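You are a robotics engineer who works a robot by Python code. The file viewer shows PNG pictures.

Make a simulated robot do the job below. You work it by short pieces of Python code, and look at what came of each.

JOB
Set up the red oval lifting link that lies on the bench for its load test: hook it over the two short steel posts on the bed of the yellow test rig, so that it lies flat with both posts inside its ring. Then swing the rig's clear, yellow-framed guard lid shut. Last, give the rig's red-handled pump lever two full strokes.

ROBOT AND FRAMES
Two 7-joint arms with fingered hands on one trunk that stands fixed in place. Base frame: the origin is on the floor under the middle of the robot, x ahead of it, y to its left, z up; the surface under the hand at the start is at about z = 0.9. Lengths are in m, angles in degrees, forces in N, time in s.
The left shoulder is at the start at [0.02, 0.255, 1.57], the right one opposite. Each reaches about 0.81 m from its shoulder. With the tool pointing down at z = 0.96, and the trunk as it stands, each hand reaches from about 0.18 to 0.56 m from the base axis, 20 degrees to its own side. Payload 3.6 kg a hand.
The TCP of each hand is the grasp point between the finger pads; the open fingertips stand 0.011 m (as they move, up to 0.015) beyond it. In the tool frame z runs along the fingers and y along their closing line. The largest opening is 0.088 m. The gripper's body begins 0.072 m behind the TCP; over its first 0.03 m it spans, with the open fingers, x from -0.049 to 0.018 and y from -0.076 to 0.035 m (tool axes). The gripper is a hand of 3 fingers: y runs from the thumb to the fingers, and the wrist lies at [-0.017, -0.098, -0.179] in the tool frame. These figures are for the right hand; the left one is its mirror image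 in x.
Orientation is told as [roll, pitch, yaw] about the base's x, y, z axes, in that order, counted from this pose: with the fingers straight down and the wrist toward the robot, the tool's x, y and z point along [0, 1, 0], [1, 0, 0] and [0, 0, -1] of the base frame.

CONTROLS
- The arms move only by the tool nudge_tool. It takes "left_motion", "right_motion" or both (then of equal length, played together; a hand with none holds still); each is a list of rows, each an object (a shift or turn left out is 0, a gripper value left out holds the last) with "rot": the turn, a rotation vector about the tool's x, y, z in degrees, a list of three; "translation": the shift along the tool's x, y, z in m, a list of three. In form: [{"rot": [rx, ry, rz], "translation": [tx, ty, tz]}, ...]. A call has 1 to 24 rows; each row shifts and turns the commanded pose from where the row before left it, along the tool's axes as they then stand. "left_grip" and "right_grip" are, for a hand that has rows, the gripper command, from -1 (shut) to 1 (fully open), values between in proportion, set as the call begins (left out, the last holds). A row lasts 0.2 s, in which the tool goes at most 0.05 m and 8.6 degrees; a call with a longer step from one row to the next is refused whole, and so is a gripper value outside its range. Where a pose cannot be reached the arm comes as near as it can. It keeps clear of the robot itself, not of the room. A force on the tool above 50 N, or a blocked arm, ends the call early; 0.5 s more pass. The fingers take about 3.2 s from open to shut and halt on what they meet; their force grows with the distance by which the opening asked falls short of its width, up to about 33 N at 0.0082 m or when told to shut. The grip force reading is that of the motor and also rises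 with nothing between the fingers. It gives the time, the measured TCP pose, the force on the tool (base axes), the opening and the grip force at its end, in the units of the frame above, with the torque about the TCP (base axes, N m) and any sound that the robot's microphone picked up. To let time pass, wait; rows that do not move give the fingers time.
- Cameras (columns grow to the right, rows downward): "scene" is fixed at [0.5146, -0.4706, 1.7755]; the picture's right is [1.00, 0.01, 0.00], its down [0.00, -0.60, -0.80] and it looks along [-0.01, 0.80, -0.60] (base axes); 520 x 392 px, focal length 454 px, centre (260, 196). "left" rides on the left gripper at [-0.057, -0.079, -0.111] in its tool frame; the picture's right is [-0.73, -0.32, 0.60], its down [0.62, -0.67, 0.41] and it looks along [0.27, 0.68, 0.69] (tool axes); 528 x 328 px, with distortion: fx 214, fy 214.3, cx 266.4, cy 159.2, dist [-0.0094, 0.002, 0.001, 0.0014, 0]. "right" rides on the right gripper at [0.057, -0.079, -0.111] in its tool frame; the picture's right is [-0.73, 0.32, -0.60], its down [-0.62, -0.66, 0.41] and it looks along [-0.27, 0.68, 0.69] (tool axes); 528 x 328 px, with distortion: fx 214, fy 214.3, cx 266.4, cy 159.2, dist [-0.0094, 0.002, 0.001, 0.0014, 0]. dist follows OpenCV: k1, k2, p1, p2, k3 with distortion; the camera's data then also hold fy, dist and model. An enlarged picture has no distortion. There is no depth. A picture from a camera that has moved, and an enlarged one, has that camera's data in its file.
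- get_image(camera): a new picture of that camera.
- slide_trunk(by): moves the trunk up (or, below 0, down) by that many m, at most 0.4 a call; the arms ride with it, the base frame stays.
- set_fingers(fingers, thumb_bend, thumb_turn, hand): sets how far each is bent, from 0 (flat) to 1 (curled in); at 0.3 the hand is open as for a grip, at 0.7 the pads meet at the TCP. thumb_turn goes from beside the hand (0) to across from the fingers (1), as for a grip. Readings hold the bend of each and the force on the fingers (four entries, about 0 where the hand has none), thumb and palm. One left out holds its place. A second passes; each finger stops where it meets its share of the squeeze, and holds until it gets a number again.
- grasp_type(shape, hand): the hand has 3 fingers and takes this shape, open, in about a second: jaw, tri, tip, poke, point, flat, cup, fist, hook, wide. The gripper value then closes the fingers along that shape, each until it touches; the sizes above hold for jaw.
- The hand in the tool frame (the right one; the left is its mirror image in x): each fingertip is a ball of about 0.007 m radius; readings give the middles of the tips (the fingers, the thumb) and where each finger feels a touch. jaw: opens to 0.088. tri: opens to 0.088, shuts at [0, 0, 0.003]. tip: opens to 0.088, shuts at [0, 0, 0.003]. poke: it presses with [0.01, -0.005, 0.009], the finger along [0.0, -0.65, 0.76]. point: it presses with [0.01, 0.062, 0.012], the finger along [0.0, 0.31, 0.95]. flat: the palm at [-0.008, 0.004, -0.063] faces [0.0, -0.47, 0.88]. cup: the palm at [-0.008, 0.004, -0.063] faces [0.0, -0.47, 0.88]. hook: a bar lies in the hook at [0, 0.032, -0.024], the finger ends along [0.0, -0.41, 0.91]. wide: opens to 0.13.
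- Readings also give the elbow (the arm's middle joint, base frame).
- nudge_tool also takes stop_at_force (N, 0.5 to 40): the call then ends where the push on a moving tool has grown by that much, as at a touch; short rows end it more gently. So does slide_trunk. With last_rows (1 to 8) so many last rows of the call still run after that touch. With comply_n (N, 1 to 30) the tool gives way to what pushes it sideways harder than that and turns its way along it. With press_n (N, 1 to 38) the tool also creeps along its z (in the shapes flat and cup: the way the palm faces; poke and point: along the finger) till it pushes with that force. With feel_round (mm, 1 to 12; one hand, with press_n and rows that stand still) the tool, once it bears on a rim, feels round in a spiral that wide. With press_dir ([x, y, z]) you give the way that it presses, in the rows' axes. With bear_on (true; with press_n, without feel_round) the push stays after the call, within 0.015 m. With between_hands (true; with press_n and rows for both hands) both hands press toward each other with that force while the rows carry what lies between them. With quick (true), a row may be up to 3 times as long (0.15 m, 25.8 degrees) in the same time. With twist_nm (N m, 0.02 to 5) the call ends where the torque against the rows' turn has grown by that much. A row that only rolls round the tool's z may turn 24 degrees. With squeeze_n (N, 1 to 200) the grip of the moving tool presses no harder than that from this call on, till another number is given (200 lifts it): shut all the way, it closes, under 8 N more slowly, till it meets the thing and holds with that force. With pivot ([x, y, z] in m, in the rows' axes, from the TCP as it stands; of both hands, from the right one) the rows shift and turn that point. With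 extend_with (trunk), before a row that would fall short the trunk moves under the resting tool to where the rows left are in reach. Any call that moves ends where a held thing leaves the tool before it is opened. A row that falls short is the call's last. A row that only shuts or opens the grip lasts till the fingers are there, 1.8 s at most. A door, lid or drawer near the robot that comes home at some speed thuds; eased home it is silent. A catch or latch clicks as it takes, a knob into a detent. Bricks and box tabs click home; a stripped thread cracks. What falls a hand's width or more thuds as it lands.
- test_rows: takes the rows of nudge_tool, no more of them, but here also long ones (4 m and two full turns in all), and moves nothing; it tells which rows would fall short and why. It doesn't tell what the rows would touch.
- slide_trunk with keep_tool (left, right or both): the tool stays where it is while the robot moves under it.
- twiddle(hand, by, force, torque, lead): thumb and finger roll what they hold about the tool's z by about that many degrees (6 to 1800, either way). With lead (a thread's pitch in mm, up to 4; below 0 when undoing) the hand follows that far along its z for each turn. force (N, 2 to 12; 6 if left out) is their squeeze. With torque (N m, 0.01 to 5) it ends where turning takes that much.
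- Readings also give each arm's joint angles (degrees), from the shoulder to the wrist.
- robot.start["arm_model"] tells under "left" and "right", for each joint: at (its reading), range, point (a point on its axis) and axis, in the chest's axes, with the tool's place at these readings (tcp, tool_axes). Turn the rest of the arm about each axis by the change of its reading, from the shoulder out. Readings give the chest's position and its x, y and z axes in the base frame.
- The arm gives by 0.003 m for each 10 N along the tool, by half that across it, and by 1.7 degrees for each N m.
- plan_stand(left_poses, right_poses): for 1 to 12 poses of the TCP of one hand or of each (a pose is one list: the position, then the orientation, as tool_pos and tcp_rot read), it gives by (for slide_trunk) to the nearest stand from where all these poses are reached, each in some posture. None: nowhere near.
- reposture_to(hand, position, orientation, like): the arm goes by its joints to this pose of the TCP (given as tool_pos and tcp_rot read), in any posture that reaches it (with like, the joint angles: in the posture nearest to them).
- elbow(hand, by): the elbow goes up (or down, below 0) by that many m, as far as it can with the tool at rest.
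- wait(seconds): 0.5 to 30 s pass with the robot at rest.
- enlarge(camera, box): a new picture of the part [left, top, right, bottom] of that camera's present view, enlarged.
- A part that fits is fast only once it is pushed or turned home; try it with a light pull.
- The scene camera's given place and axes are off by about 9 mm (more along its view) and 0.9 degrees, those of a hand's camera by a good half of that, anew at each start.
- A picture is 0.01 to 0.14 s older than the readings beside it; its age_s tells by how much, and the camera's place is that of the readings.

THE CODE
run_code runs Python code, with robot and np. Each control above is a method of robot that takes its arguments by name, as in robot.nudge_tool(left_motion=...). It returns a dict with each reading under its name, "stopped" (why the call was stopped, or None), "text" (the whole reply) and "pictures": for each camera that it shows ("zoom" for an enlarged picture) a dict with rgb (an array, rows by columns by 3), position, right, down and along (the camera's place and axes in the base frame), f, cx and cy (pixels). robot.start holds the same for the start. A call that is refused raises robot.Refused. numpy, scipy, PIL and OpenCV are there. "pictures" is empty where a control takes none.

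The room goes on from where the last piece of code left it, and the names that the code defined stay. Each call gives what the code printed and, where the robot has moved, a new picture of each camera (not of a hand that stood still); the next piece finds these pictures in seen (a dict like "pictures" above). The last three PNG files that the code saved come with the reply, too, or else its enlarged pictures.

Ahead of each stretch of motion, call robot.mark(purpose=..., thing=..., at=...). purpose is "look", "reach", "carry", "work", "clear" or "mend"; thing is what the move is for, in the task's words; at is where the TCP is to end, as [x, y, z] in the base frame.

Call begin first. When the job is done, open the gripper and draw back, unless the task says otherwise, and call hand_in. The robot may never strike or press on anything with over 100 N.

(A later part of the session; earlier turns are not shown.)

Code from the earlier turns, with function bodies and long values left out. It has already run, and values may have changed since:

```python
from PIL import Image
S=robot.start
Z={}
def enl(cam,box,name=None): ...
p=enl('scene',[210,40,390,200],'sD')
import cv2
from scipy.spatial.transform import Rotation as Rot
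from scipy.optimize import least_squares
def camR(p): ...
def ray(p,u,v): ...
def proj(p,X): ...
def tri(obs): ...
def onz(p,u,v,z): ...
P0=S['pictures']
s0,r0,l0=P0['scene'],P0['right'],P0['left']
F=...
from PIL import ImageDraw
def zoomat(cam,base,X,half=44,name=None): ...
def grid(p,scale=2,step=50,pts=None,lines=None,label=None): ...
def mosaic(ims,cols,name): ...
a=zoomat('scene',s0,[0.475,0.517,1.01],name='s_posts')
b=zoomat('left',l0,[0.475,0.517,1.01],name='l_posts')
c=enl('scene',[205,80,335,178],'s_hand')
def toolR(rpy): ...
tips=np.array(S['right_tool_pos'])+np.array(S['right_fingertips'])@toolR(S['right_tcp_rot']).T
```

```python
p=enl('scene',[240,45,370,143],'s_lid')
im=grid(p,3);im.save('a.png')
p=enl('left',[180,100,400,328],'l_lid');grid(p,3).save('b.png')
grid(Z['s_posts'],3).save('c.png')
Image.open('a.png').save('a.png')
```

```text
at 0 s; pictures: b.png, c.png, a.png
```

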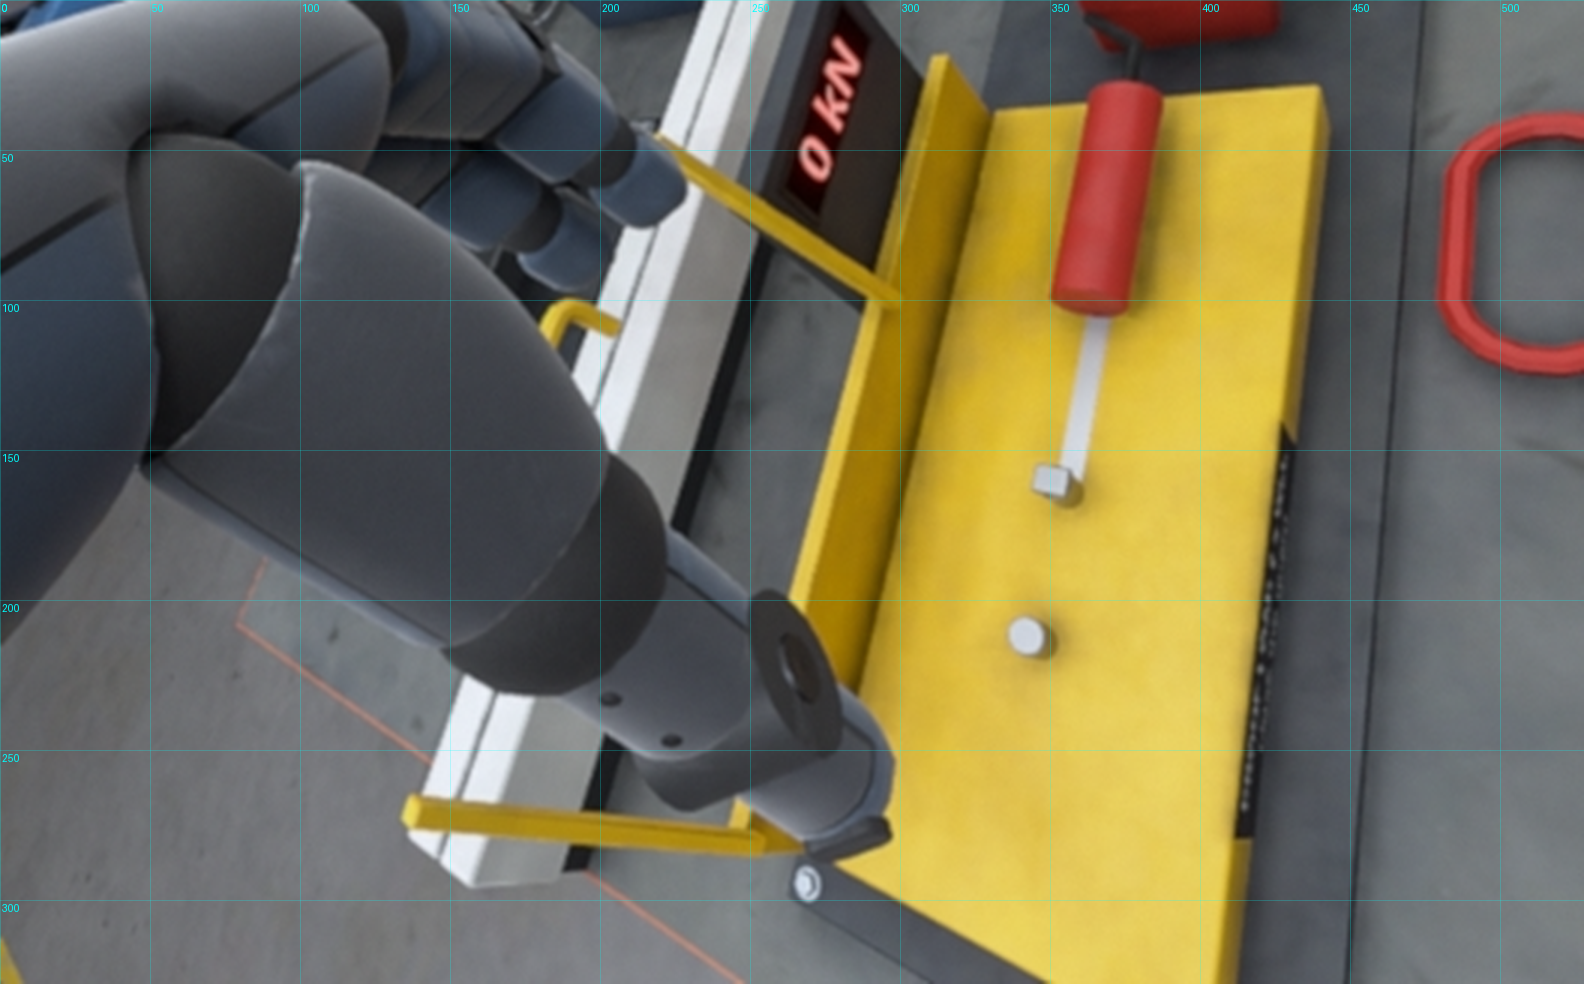

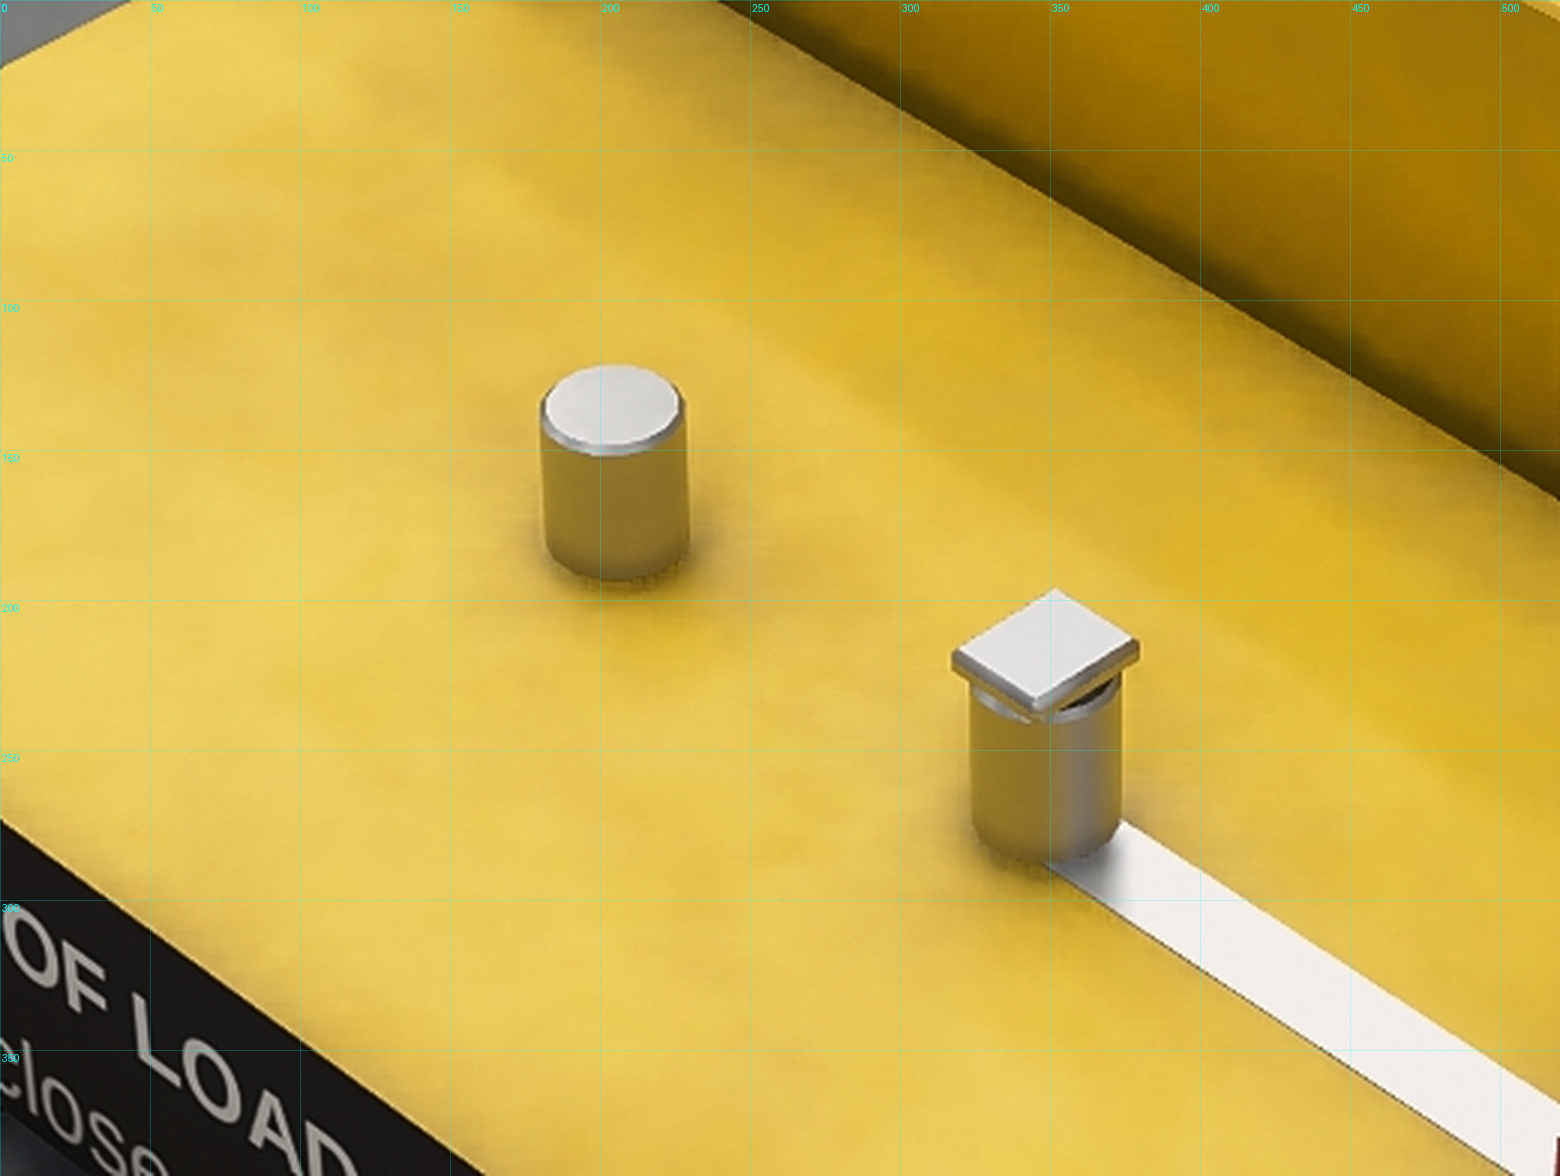

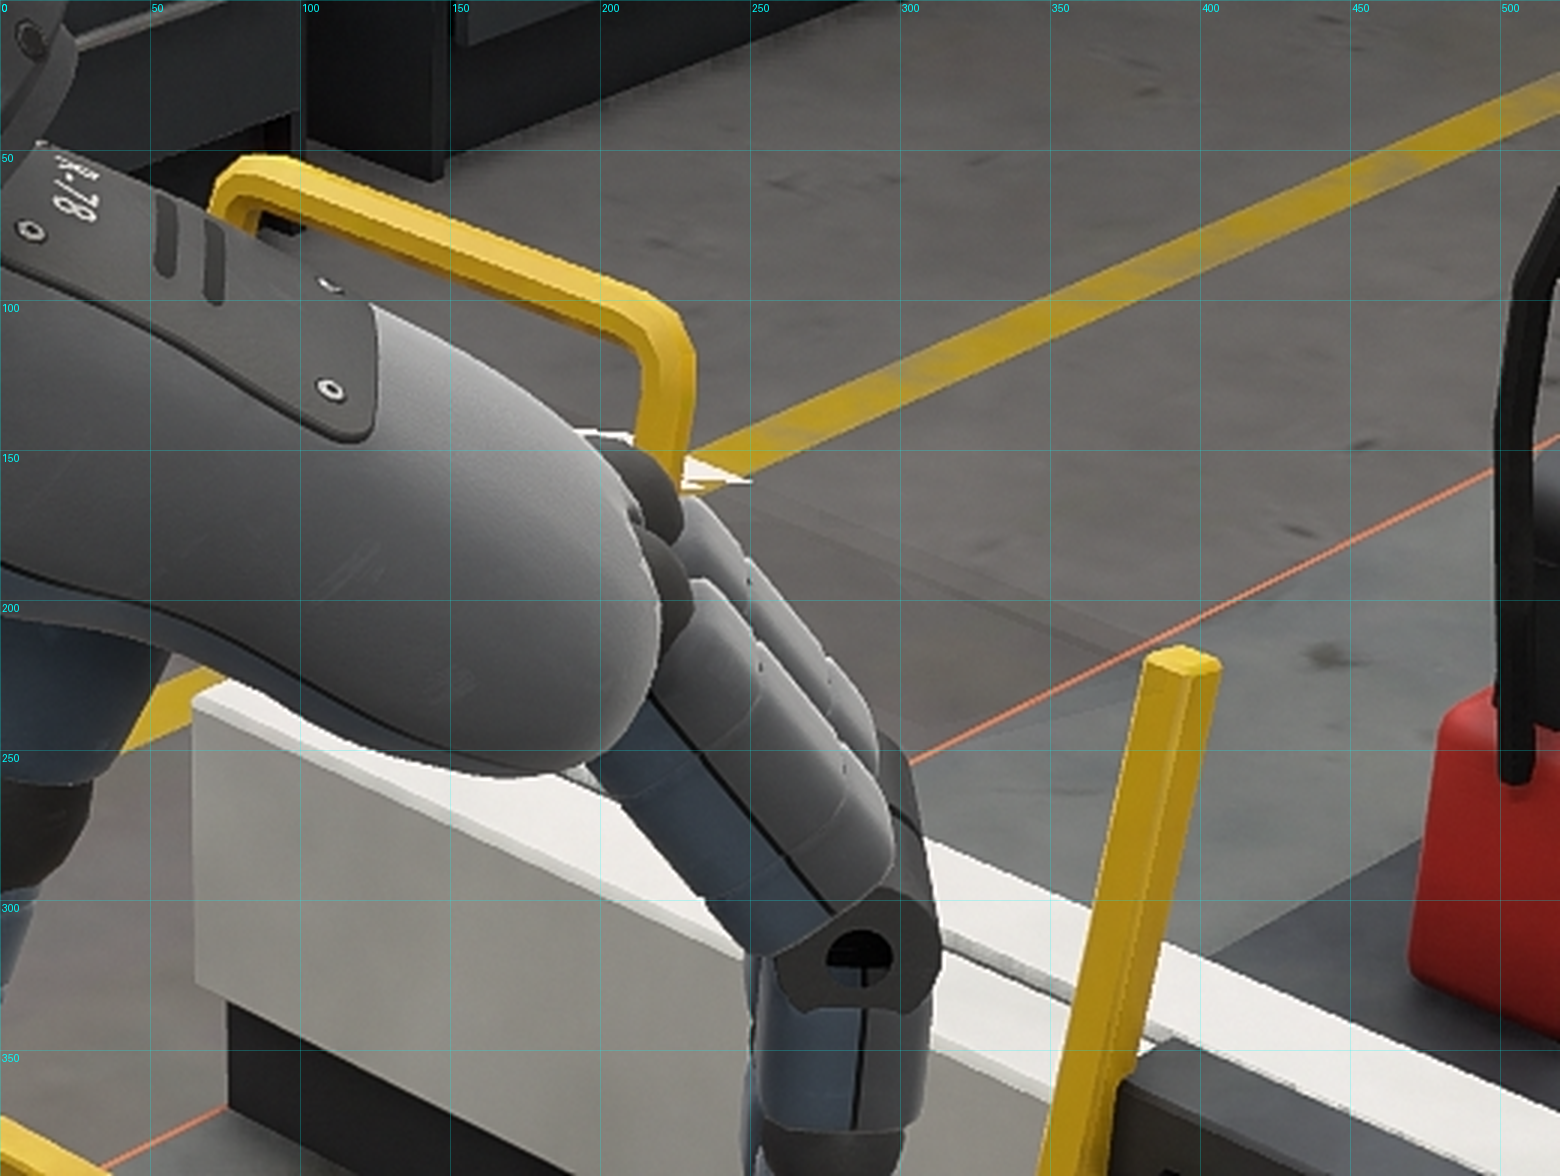

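```python
pts={'boltFR':[0.7555,0.0179,0.9294],'piston':[0.8193,0.182,1.0712],'bedFR':[0.6442,0.1771,0.9854],'wallR':[0.8228,0.3534,1.0724]}
for cam,base in (('scene',s0),('left',l0),('right',r0)):
    ims=[]
    for k,X in pts.items():
        p=zoomat(cam,base,X,name=cam[0]+'_'+k)
        ims.append(grid(p,1.5,label=cam[0]+'_'+k))
    mosaic(ims,2,cam+'.png')
```

```text
at 0 s; pictures: scene.png, left.png, right.png
```

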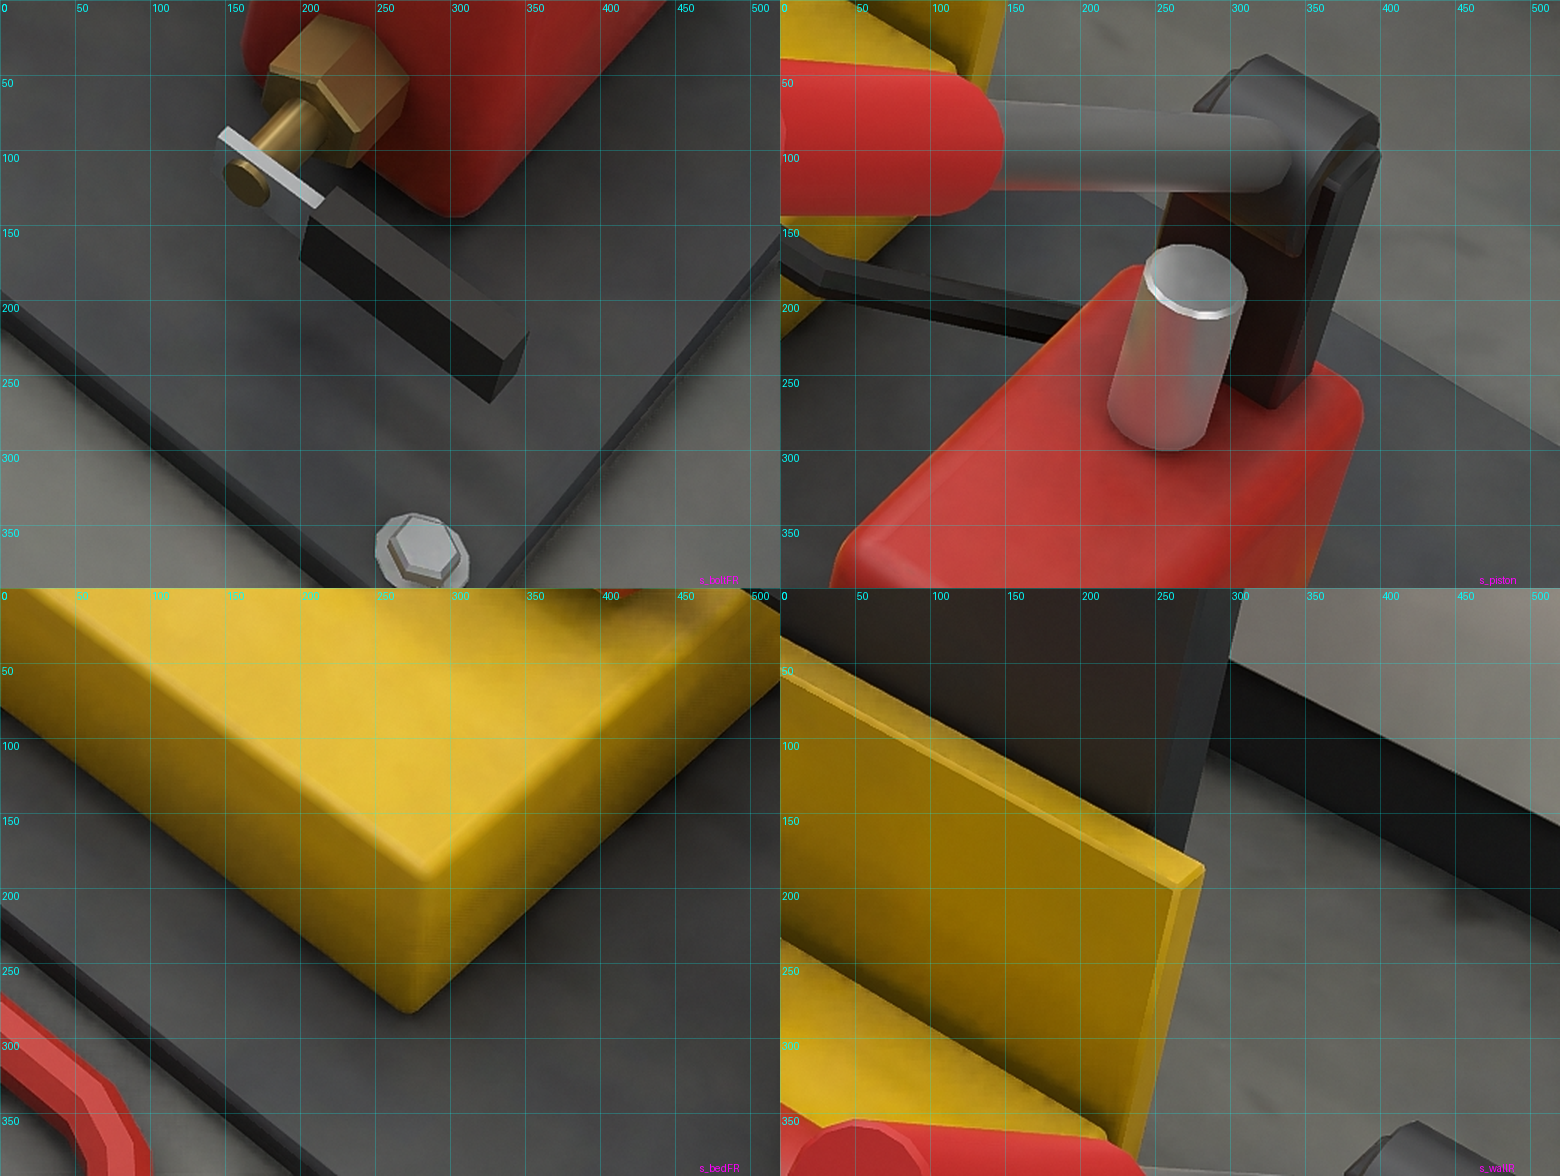

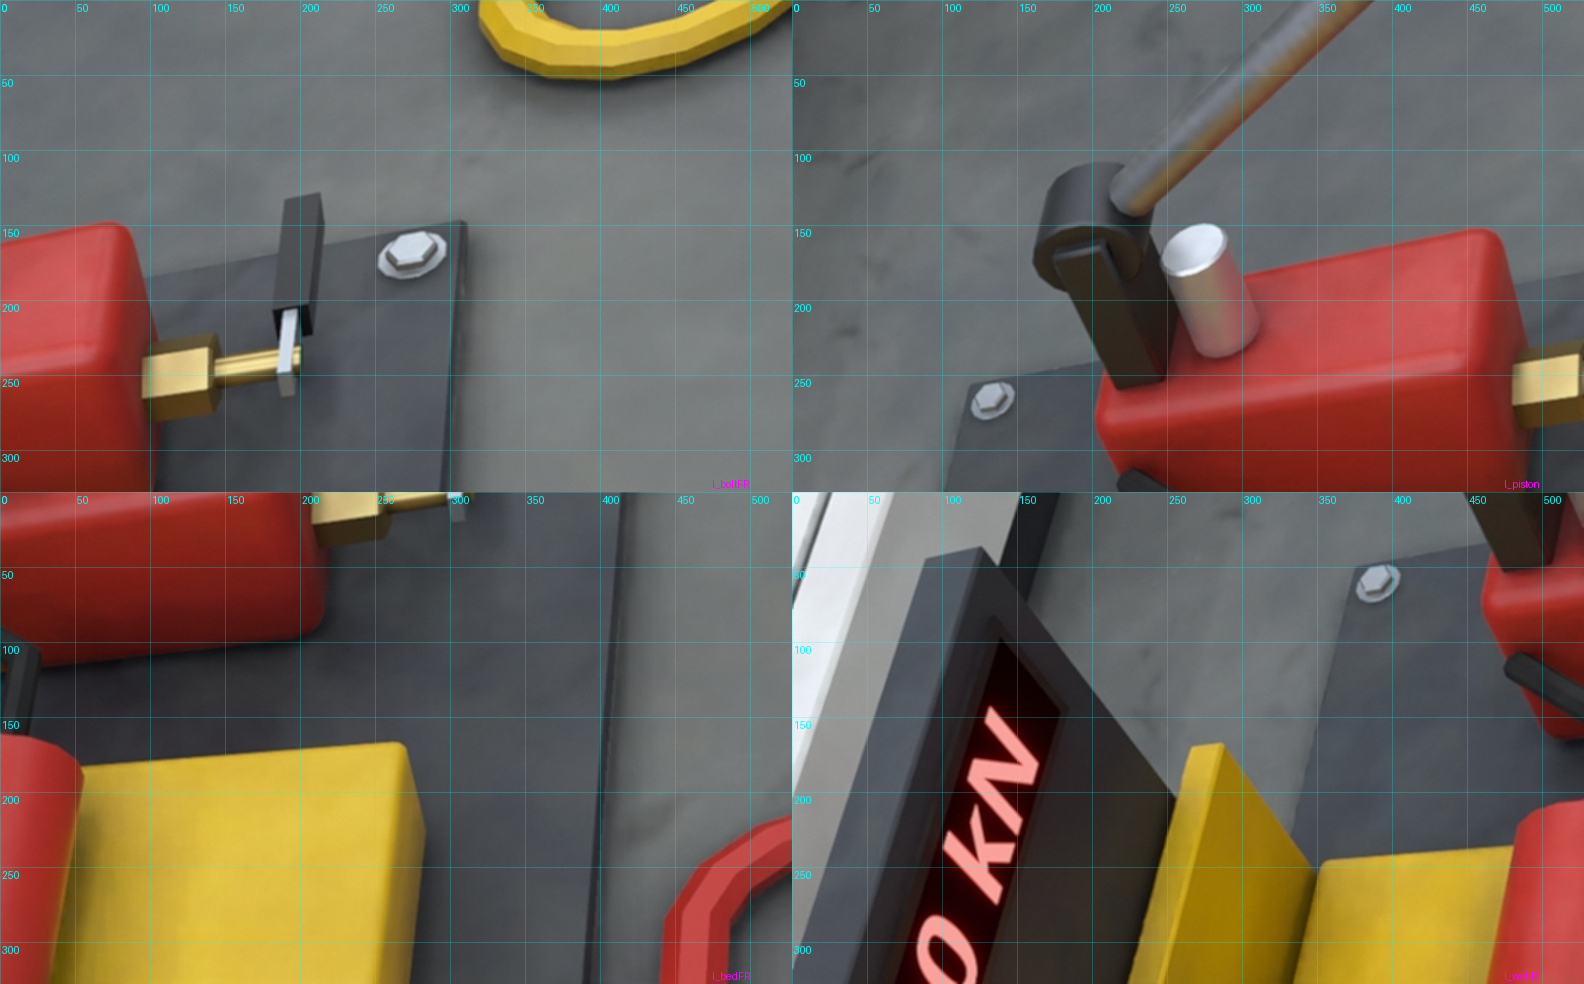

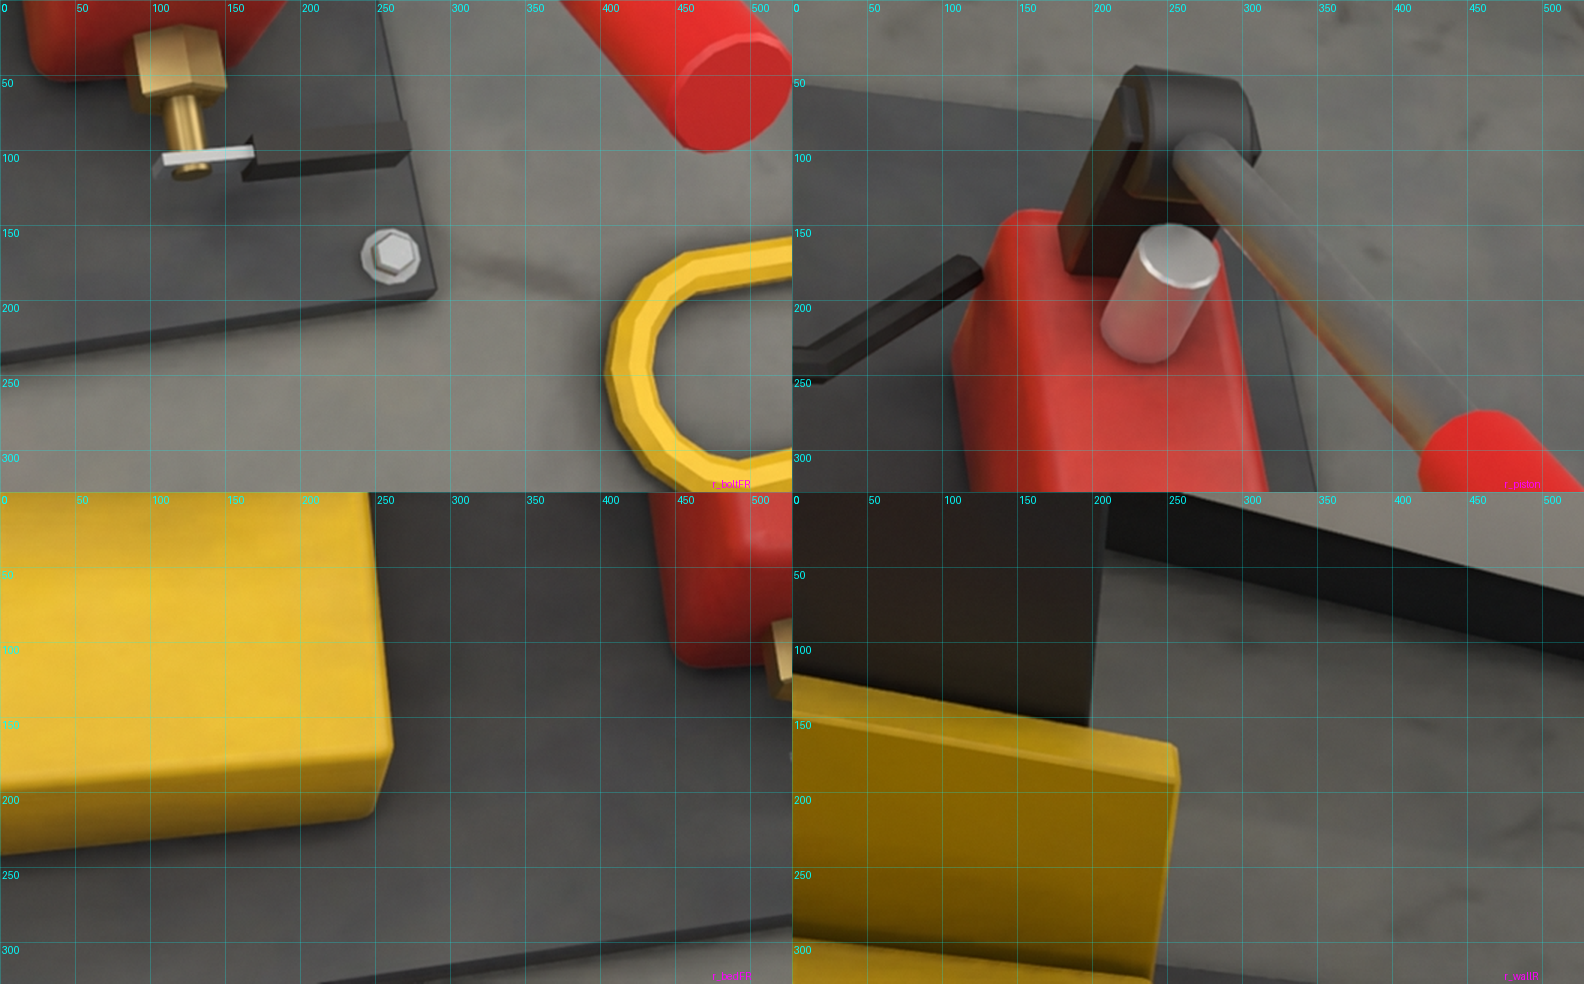

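```python
Xb=onz(s0,465/3,616/3,0.929);print(Xb)
ims=[]
for k,X in {'boltFL':Xb,'boltBR':[0.9733,0.2317,0.9284],'disp':onz(s0,1200/3,500/3,1.22),'tip':[0.654,0.0138,1.2897]}.items():
    ims.append(grid(zoomat('scene',s0,X,name='s_'+k),1.5,label='s_'+k))
mosaic(ims,2,'scene.png')
ims=[]
for k,X in {'boltBL':onz(l0,881/3,915/3,0.929),'lidTL':onz(l0,610/3,866/3,1.3),'handle':onz(l0,750/3,470/3,1.33),'lidBR':[0.6619,0.4955,1.0714]}.items():
    ims.append(grid(zoomat('left',l0,X,name='l_'+k),1.5,label='l_'+k))
mosaic(ims,2,'left.png')
ims=[]
for k,X in {'disp':onz(s0,1200/3,500/3,1.22),'tip':[0.654,0.0138,1.2897]}.items():
    ims.append(grid(zoomat('right',r0,X,name='r_'+k),1.5,label='r_'+k))
mosaic(ims,2,'right.png')
```

```text
[0.191  0.6019 0.929 ]
at 0 s; pictures: scene.png, left.png, right.png
```

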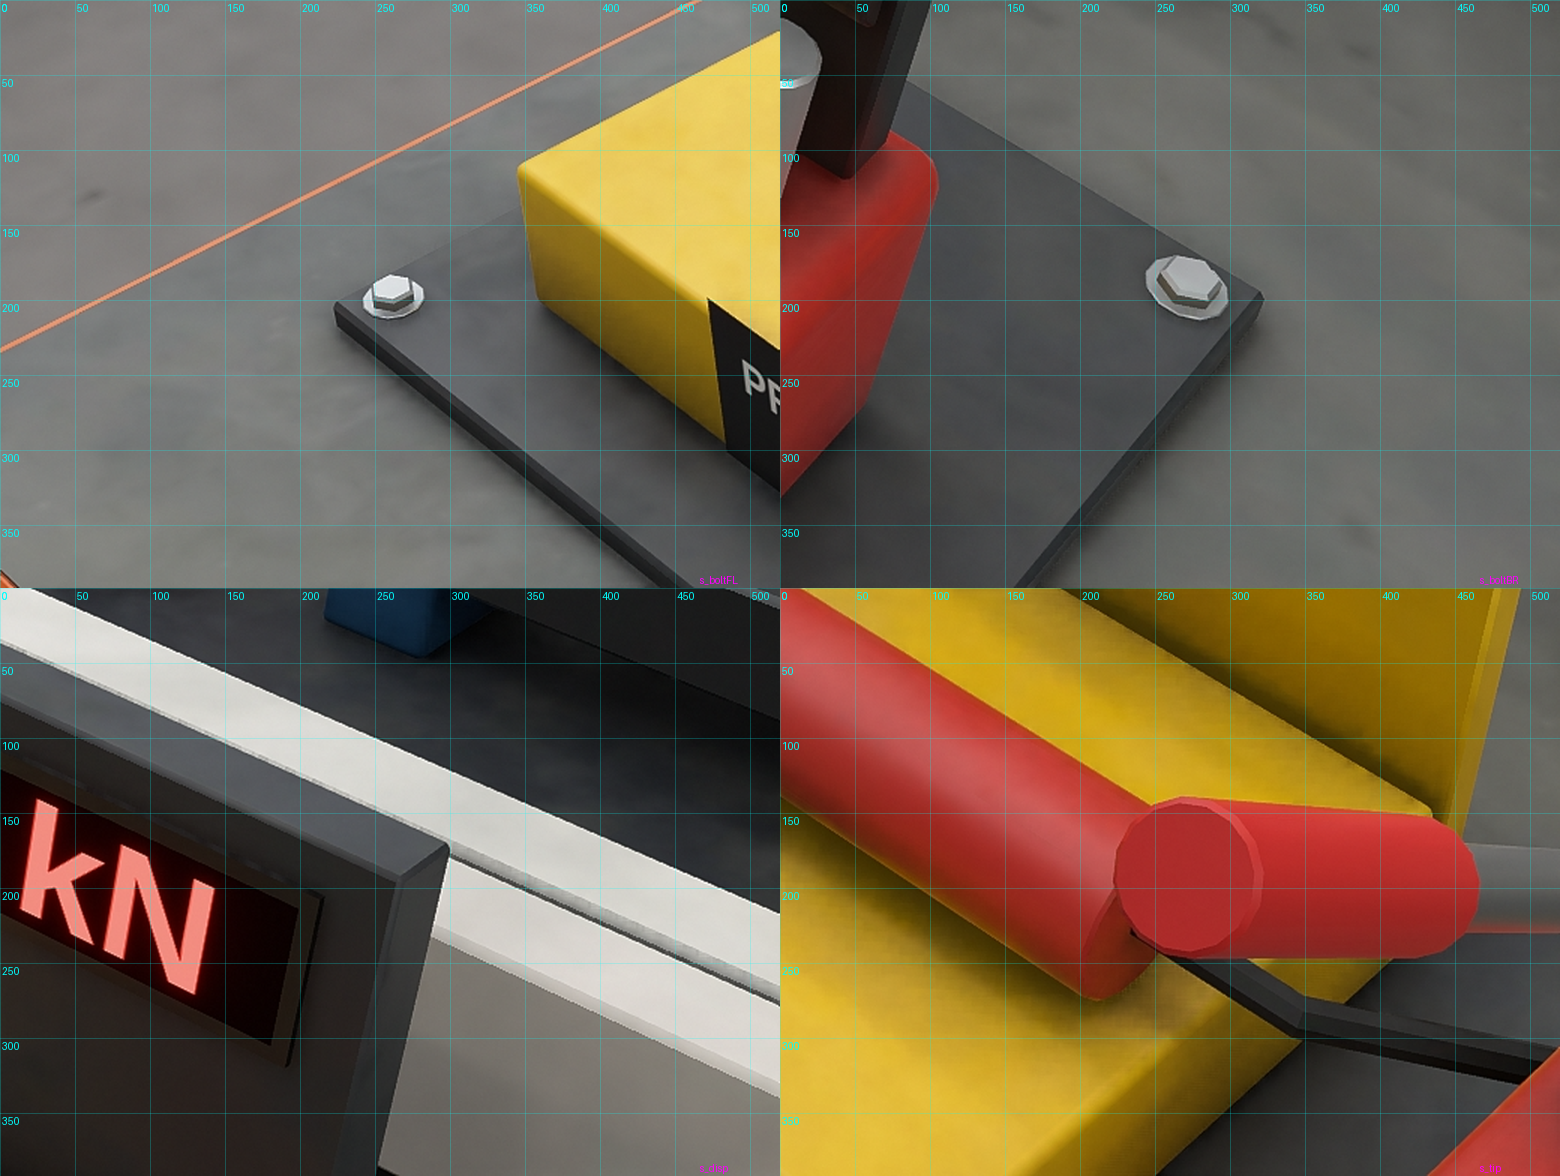

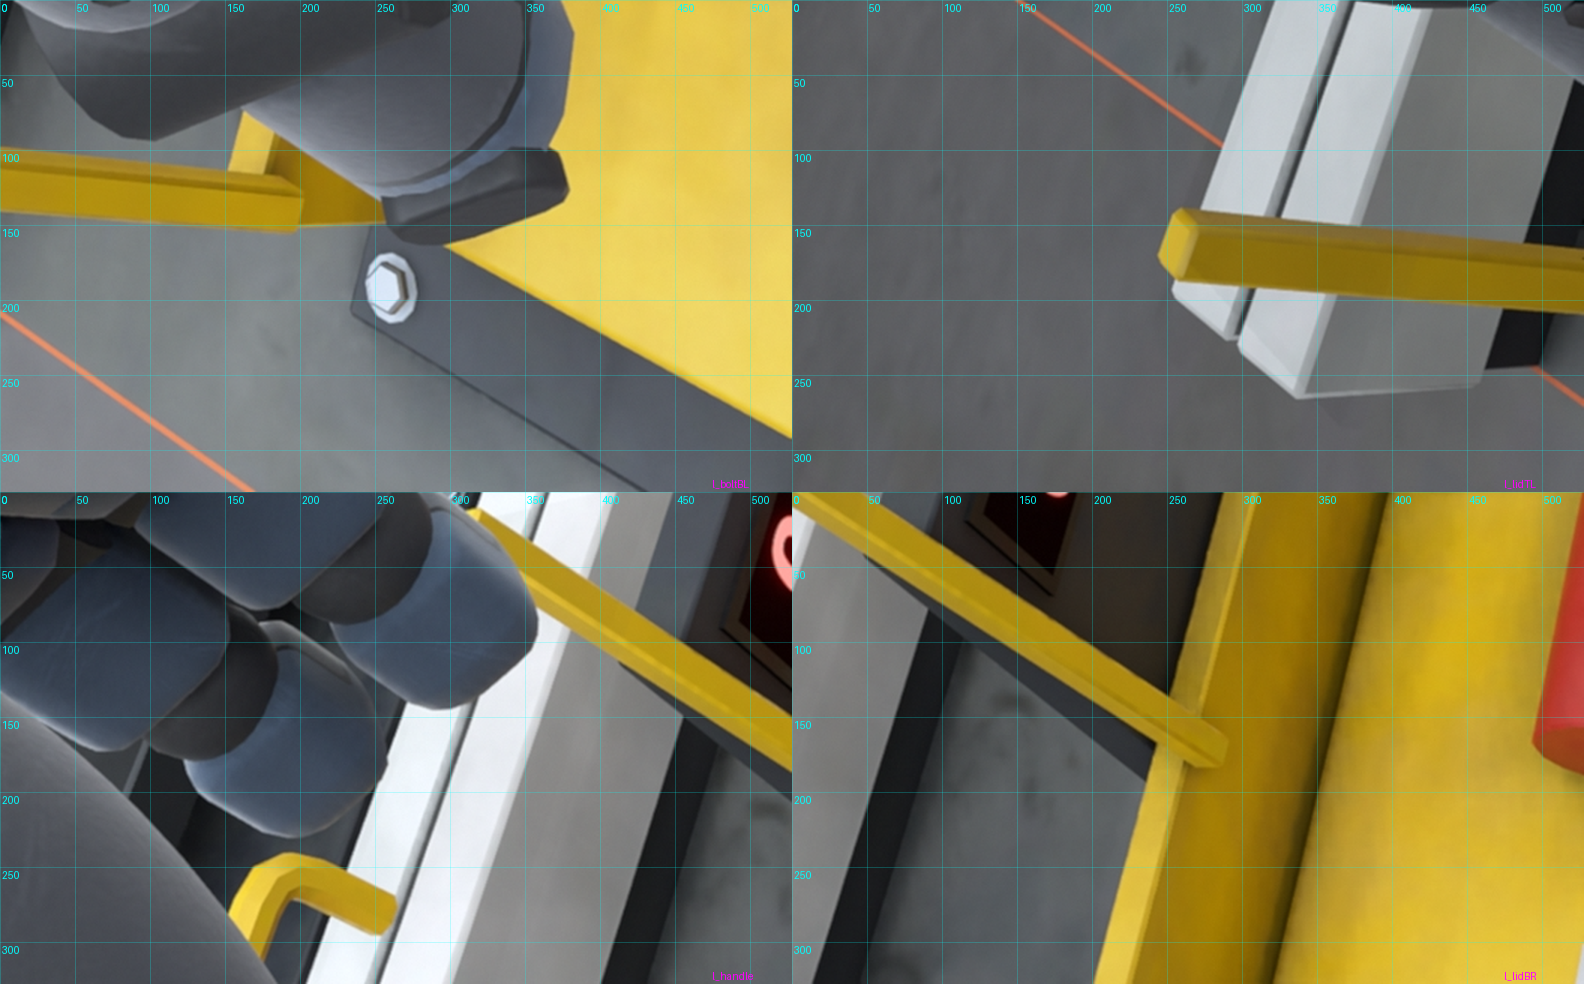

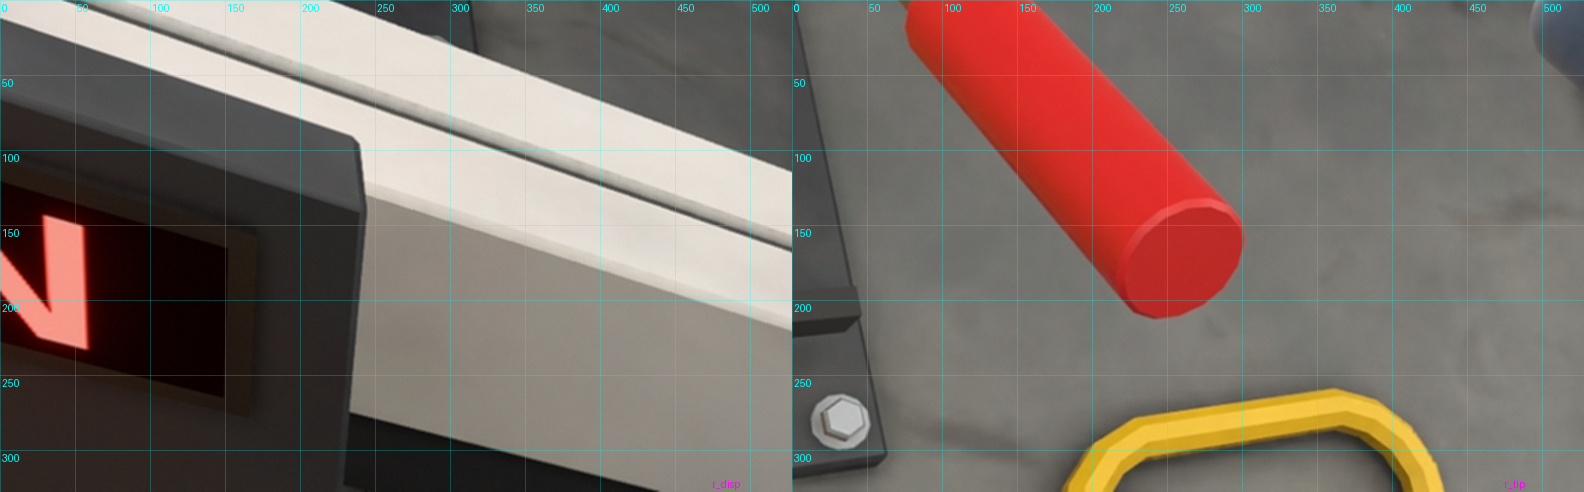

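```python
def m(name,X,Y,cam):
    # mosaic px -> zoom px
    w,h=(780,588) if cam=='s' else (792,492)
    return (cam,Z[name],(X%w)/1.5,(Y%h)/1.5)
OB={
'post1':[('s',Z['s_posts'],204,135),('l',Z['l_posts'],252,282)],
'post2':[('s',Z['s_posts'],348.5,215),('l',Z['l_posts'],286.5,64.5)],
'boltFR':[m('s_boltFR',425,544,'s'),m('l_boltFR',411,249,'l'),m('r_boltFR',396,252,'r')],
'boltBR':[m('s_boltBR',1192,277,'s'),m('l_piston',990,398,'l')],
'boltFL':[m('s_boltFL',392,287,'s')],
'boltBL':[m('l_boltBL',384,288,'l')],
'piston':[m('s_piston',1196,279,'s'),m('l_piston',1193,248,'l'),m('r_piston',1179,253,'r')],
'wallR':[m('s_wallR',1179,888,'s'),m('l_wallR',1223,744,'l'),m('r_wallR',1179,781,'r')],
'Ntr':[m('s_disp',214,888,'s'),m('l_wallR',990,706,'l'),m('r_disp',83,226,'r')],
'Nbr':[m('s_disp',194,995,'s'),m('l_wallR',1039,762,'l'),m('r_disp',88,350,'r')],
'tip':[m('s_tip',1185,877,'s'),m('r_tip',1184,262,'r')],
'valveH':[m('s_boltFR',504,361,'s'),m('l_boltFR',320,193,'l'),m('r_boltFR',412,149,'r')],
'lidTR':[('s',Z['s_lid'],394,220),m('l_handle',472,515,'l')],
'beamL':[('s',Z['s_lid'],64.5,235),m('l_lidTL',1301,398,'l')],
'labelTR':[('s',Z['sA'],256,342),('l',Z['lA'],421,92)],
'labelTL':[m('s_boltFL',708,297,'s'),('l',Z['l_lid'],411.5,279.5)],
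}
KNOWN=[('s',Z['s_hand'],90,257,tips[2],0.002),('s',Z['s_hand'],412,280,tips[1],0.002)]
CAL={c:np.zeros(6) for c in 'slr'}
def cor(c,p,cal=None):
    d=(CAL if cal is None else cal)[c]
    R=camR(p);U,_,Vt=np.linalg.svd(R);R=U@Vt
    q=dict(p);R2=R@Rot.from_rotvec(d[3:]).as_matrix()
    q['position']=np.array(p['position'])+R@d[:3];q['right'],q['down'],q['along']=R2.T
    return q
def perp(c,p,u,v,X,cal):
    q=cor(c,p,cal);o,d=ray(q,u,v);w=X-o;w=w/np.linalg.norm(w)
    return np.cross(d,w)
PT={}
def BA(extra=None,verbose=True):
    names=list(OB)
    for k in names:
        if k not in PT:
            o=OB[k]
            PT[k]=tri([(cor(c,p),u,v) for c,p,u,v in o])[0] if len(o)>1 else onz(cor(o[0][0],o[0][1]),o[0][2],o[0][3],0.929)
    x0=np.concatenate([CAL[c] for c in 'slr']+[PT[k] for k in names])
    def unpack(x): return {c:x[6*i:6*i+6] for i,c in enumerate('slr')},{k:x[18+3*i:21+3*i] for i,k in enumerate(names)}
    def res(x):
        cal,pt=unpack(x);r=[]
        r+=list(cal['s']/np.array([.0045,.0045,.007,.009,.009,.009]))
        for c in 'lr': r+=list(cal[c]/np.array([.0027,.0027,.004,.005,.005,.005]))
        for k in names:
            for c,p,u,v in OB[k]:
                sg=(0.0006 if c=='s' else 0.001)*(3 if k in('lidTR','beamL') else 1)
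                r+=list(perp(c,p,u,v,pt[k],cal)/sg)
        for c,p,u,v,X,sg in KNOWN:
            r+=list(perp(c,p,u,v,X,cal)*np.linalg.norm(X-np.array(p['position']))/sg)
        b=[pt[k] for k in('boltFL','boltFR','boltBR','boltBL')]
        r+=[(b[i][2]-b[0][2])/0.0005 for i in (1,2,3)]
        r+=list((b[0]+b[2]-b[1]-b[3])[:2]/0.0005)
        U=(b[1]-b[0]);U=U/np.linalg.norm(U);V=np.cross([0,0,1],U)
        r.append(U@(b[2]-b[1])/0.0005)
        r.append(V@(pt['post1']-pt['post2'])/0.001)
        r.append(V@(pt['labelTR']-pt['labelTL'])/0.001);r.append((pt['labelTR']-pt['labelTL'])[2]/0.001)
        if extra: r+=list(extra(cal,pt))
        return np.array(r)
    s=least_squares(res,x0,loss='soft_l1',f_scale=2,x_scale=0.001)
    cal,pt=unpack(s.x);CAL.update(cal);PT.update(pt)
    cov=np.linalg.inv(s.jac.T@s.jac);sd=np.sqrt(np.diag(cov))
    if verbose:
        print('cost',s.cost);print(CAL)
        for i,k in enumerate(names): print(k,PT[k],'sd',sd[18+3*i:21+3*i],[round(1000*np.linalg.norm(perp(c,p,u,v,PT[k],CAL)),1) for c,p,u,v in OB[k]])
BA()
U=PT['boltFR']-PT['boltFL'];print(np.linalg.norm(U),np.degrees(np.arctan2(U[1],U[0])))
```

```text
cost 10.73002884058758
{'s': array([ 0.0027, -0.0032, -0.0067, -0.0094, -0.0086, -0.0018]), 'l': array([ 0.0007,  0.0012,  0.0036,  0.0033, -0.0037, -0.0028]), 'r': array([ 0.0015, -0.0002,  0.0029,  0.0011,  0.0032,  0.0071])}
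post1 [0.4389 0.5518 1.0075] sd [0.0026 0.0044 0.0053] [np.float64(0.1), np.float64(0.2)]
post2 [0.509  0.4817 1.0152] sd [0.0025 0.0039 0.005 ] [np.float64(0.2), np.float64(0.3)]
boltFR [0.761  0.0155 0.9247] sd [0.0033 0.0031 0.0063] [np.float64(0.1), np.float64(0.3), np.float64(0.6)]
boltBR [0.9768 0.2315 0.9246] sd [0.0051 0.0037 0.0064] [np.float64(0.3), np.float64(1.4)]
boltFL [0.1809 0.5956 0.9247] sd [0.0037 0.0061 0.0064] [np.float64(0.2)]
boltBL [0.3968 0.8116 0.9247] sd [0.0035 0.0075 0.0064] [np.float64(0.1)]
piston [0.8237 0.1814 1.0677] sd [0.0035 0.003  0.0047] [np.float64(0.2), np.float64(0.5), np.float64(0.5)]
wallR [0.8203 0.3468 1.0659] sd [0.0036 0.0035 0.0048] [np.float64(0.2), np.float64(0.4), np.float64(0.2)]
Ntr [0.7807 0.4041 1.1927] sd [0.0032 0.0034 0.0037] [np.float64(0.3), np.float64(0.6), np.float64(0.1)]
Nbr [0.7807 0.4037 1.1584] sd [0.0033 0.0035 0.0039] [np.float64(0.3), np.float64(0.6), np.float64(0.2)]
tip [0.6542 0.0107 1.2886] sd [0.002  0.0024 0.0027] [np.float64(0.1), np.float64(0.1)]
valveH [0.7755 0.0351 0.9671] sd [0.0033 0.003  0.0058] [np.float64(0.1), np.float64(0.2), np.float64(0.2)]
lidTR [0.6871 0.5173 1.3071] sd [0.0034 0.004  0.0035] [np.float64(0.2), np.float64(0.3)]
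beamL [0.4793 1.0128 1.0538] sd [0.0046 0.0136 0.0095] [np.float64(0.0), np.float64(0.1)]
labelTR [0.4734 0.3495 0.9835] sd [0.0023 0.0033 0.005 ] [np.float64(0.5), np.float64(0.9)]
labelTL [0.306  0.5157 0.9844] sd [0.0028 0.0042 0.0051] [np.float64(0.8), np.float64(1.2)]
0.8203149959185168 -45.0002654287791
at 0 s; pictures: none, as the robot has not moved
```

```python
U=np.array([1,-1,0])/2**.5;V=np.array([1,1,0])/2**.5;W_=np.array([0,0,1.])
B=np.stack([U,V,W_],1)
def rig(X): return np.array(X)@B
def base(q): return np.array(q)@B.T
for k in PT: print(k,rig(PT[k]))
def redmask(p):
    a=p['rgb'].astype(float);r,g,b=a[...,0],a[...,1],a[...,2]
    return ((r-g>45)&(g-b<22)&(r>1.6*g)).astype(np.uint8)
def ringpts(p,X):
    mk=redmask(p);mk=cv2.morphologyEx(mk,cv2.MORPH_CLOSE,np.ones((5,5),np.uint8))
    n,lab,st,ce=cv2.connectedComponentsWithStats(mk)
    uv=proj(p,X);i=1+np.argmin([np.linalg.norm(ce[j]-uv)+(1e4 if st[j,4]<1500 else 0) for j in range(1,n)])
    cs,h=cv2.findContours((lab==i).astype(np.uint8),cv2.RETR_CCOMP,cv2.CHAIN_APPROX_NONE)
    cs=sorted(cs,key=len)[-2:]
    return np.concatenate([c[::6,0] for c in cs]).astype(float)+0.5
def stadium(a,R,n=200):
    t=np.linspace(-np.pi/2,np.pi/2,n//2)
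    s=np.linspace(a,-a,n//2)
    return np.concatenate([np.stack([a+R*np.cos(t),R*np.sin(t),0*t],1),np.stack([s,0*s+R,0*s],1),np.stack([-a-R*np.cos(t),-R*np.sin(t),0*t],1),np.stack([-s,0*s-R,0*s],1)])
LK=[]
for c,n in(('s','sB'),('l','lB'),('r','rB')):
    q=cor(c,Z[n]);uv=ringpts(q,[0.51,0.13,0.92])
    LK.append((q['position'],np.array([ray(q,*a)[1] for a in uv])))
def linkcurve(x): return stadium(x[4],x[5])@Rot.from_euler('z',x[3]).as_matrix().T+x[:3]
def lres(x):
    C=linkcurve(x);r=[]
    for o,D in LK:
        w=C-o;dd=(w**2).sum(1)[None]-(D@w.T)**2
        r+=list(np.sqrt(dd.min(1))-x[6])
    return np.array(r)
c0=tri([(cor('s',Z['sB']),194,197),(cor('l',Z['lB']),330,185)])[0]
s=least_squares(lres,[*c0,-np.pi/4,0.04,0.045,0.0],loss='soft_l1',f_scale=0.001)
print(s.x,np.degrees(s.x[3]),np.std(s.fun),rig(s.x[:3]))
LINK=s.x
mosaic([grid(cor(c,Z[n]),1.5,lines=[linkcurve(LINK)]) for c,n in(('s','sB'),('l','lB'),('r','rB'))],2,'a.png')
def T(*o): 
    X,e=tri([(cor(c,p),u,v) for c,p,u,v in o]);return rig(X),e
print('handle corner',T(('s',Z['s_lid'],217,108),m('l_handle',290,873,'l')))
print('handle foot',T(('s',Z['s_lid'],219,163),m('l_handle',383,915,'l')))
print('lidBR',T(('s',Z['sA'],463,166),m('l_lidBR',1215,752,'l')))
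print('lever root',T(m('s_piston',1266,153,'s'),m('l_piston',1130,194,'l'),m('r_piston',1201,160,'r')))
print('grip start',T(m('s_piston',947,143,'s'),('l',Z['lC'],279,48),('r',Z['rC'],331,160)))
```

```text
post1 [-0.0798  0.7005  1.0075]
post2 [0.0193 0.7005 1.0152]
boltFR [0.5271 0.5491 0.9247]
boltBR [0.527  0.8544 0.9246]
boltFL [-0.2932  0.5491  0.9247]
boltBL [-0.2933  0.8545  0.9247]
piston [0.4541 0.7107 1.0677]
wallR [0.3348 0.8253 1.0659]
Ntr [0.2664 0.8378 1.1927]
Nbr [0.2665 0.8375 1.1584]
tip [0.455  0.4701 1.2886]
valveH [0.5236 0.5732 0.9671]
lidTR [0.12   0.8517 1.3071]
beamL [-0.3772  1.055   1.0538]
labelTR [0.0876 0.5819 0.9835]
labelTL [-0.1482  0.581   0.9844]
[ 0.5023  0.1532  0.9174 -0.785   0.0397  0.0428  0.0083] -44.97490050496066 0.00041722978670560086 [0.2468 0.4635 0.9174]
handle corner (array([-0.0021,  0.827 ,  1.3465]), array([0.001, 0.001]))
handle foot (array([0.0003, 0.8286, 1.3115]), array([0.0007, 0.0007]))
lidBR (array([0.1175, 0.8151, 1.0676]), array([0.001, 0.001]))
lever root (array([0.4553, 0.7246, 1.0999]), array([0.0015, 0.0006, 0.0016]))
grip start (array([0.4561, 0.5578, 1.2239]), array([0.0007, 0.0006, 0.0013]))
at 0 s; pictures: a.png
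```

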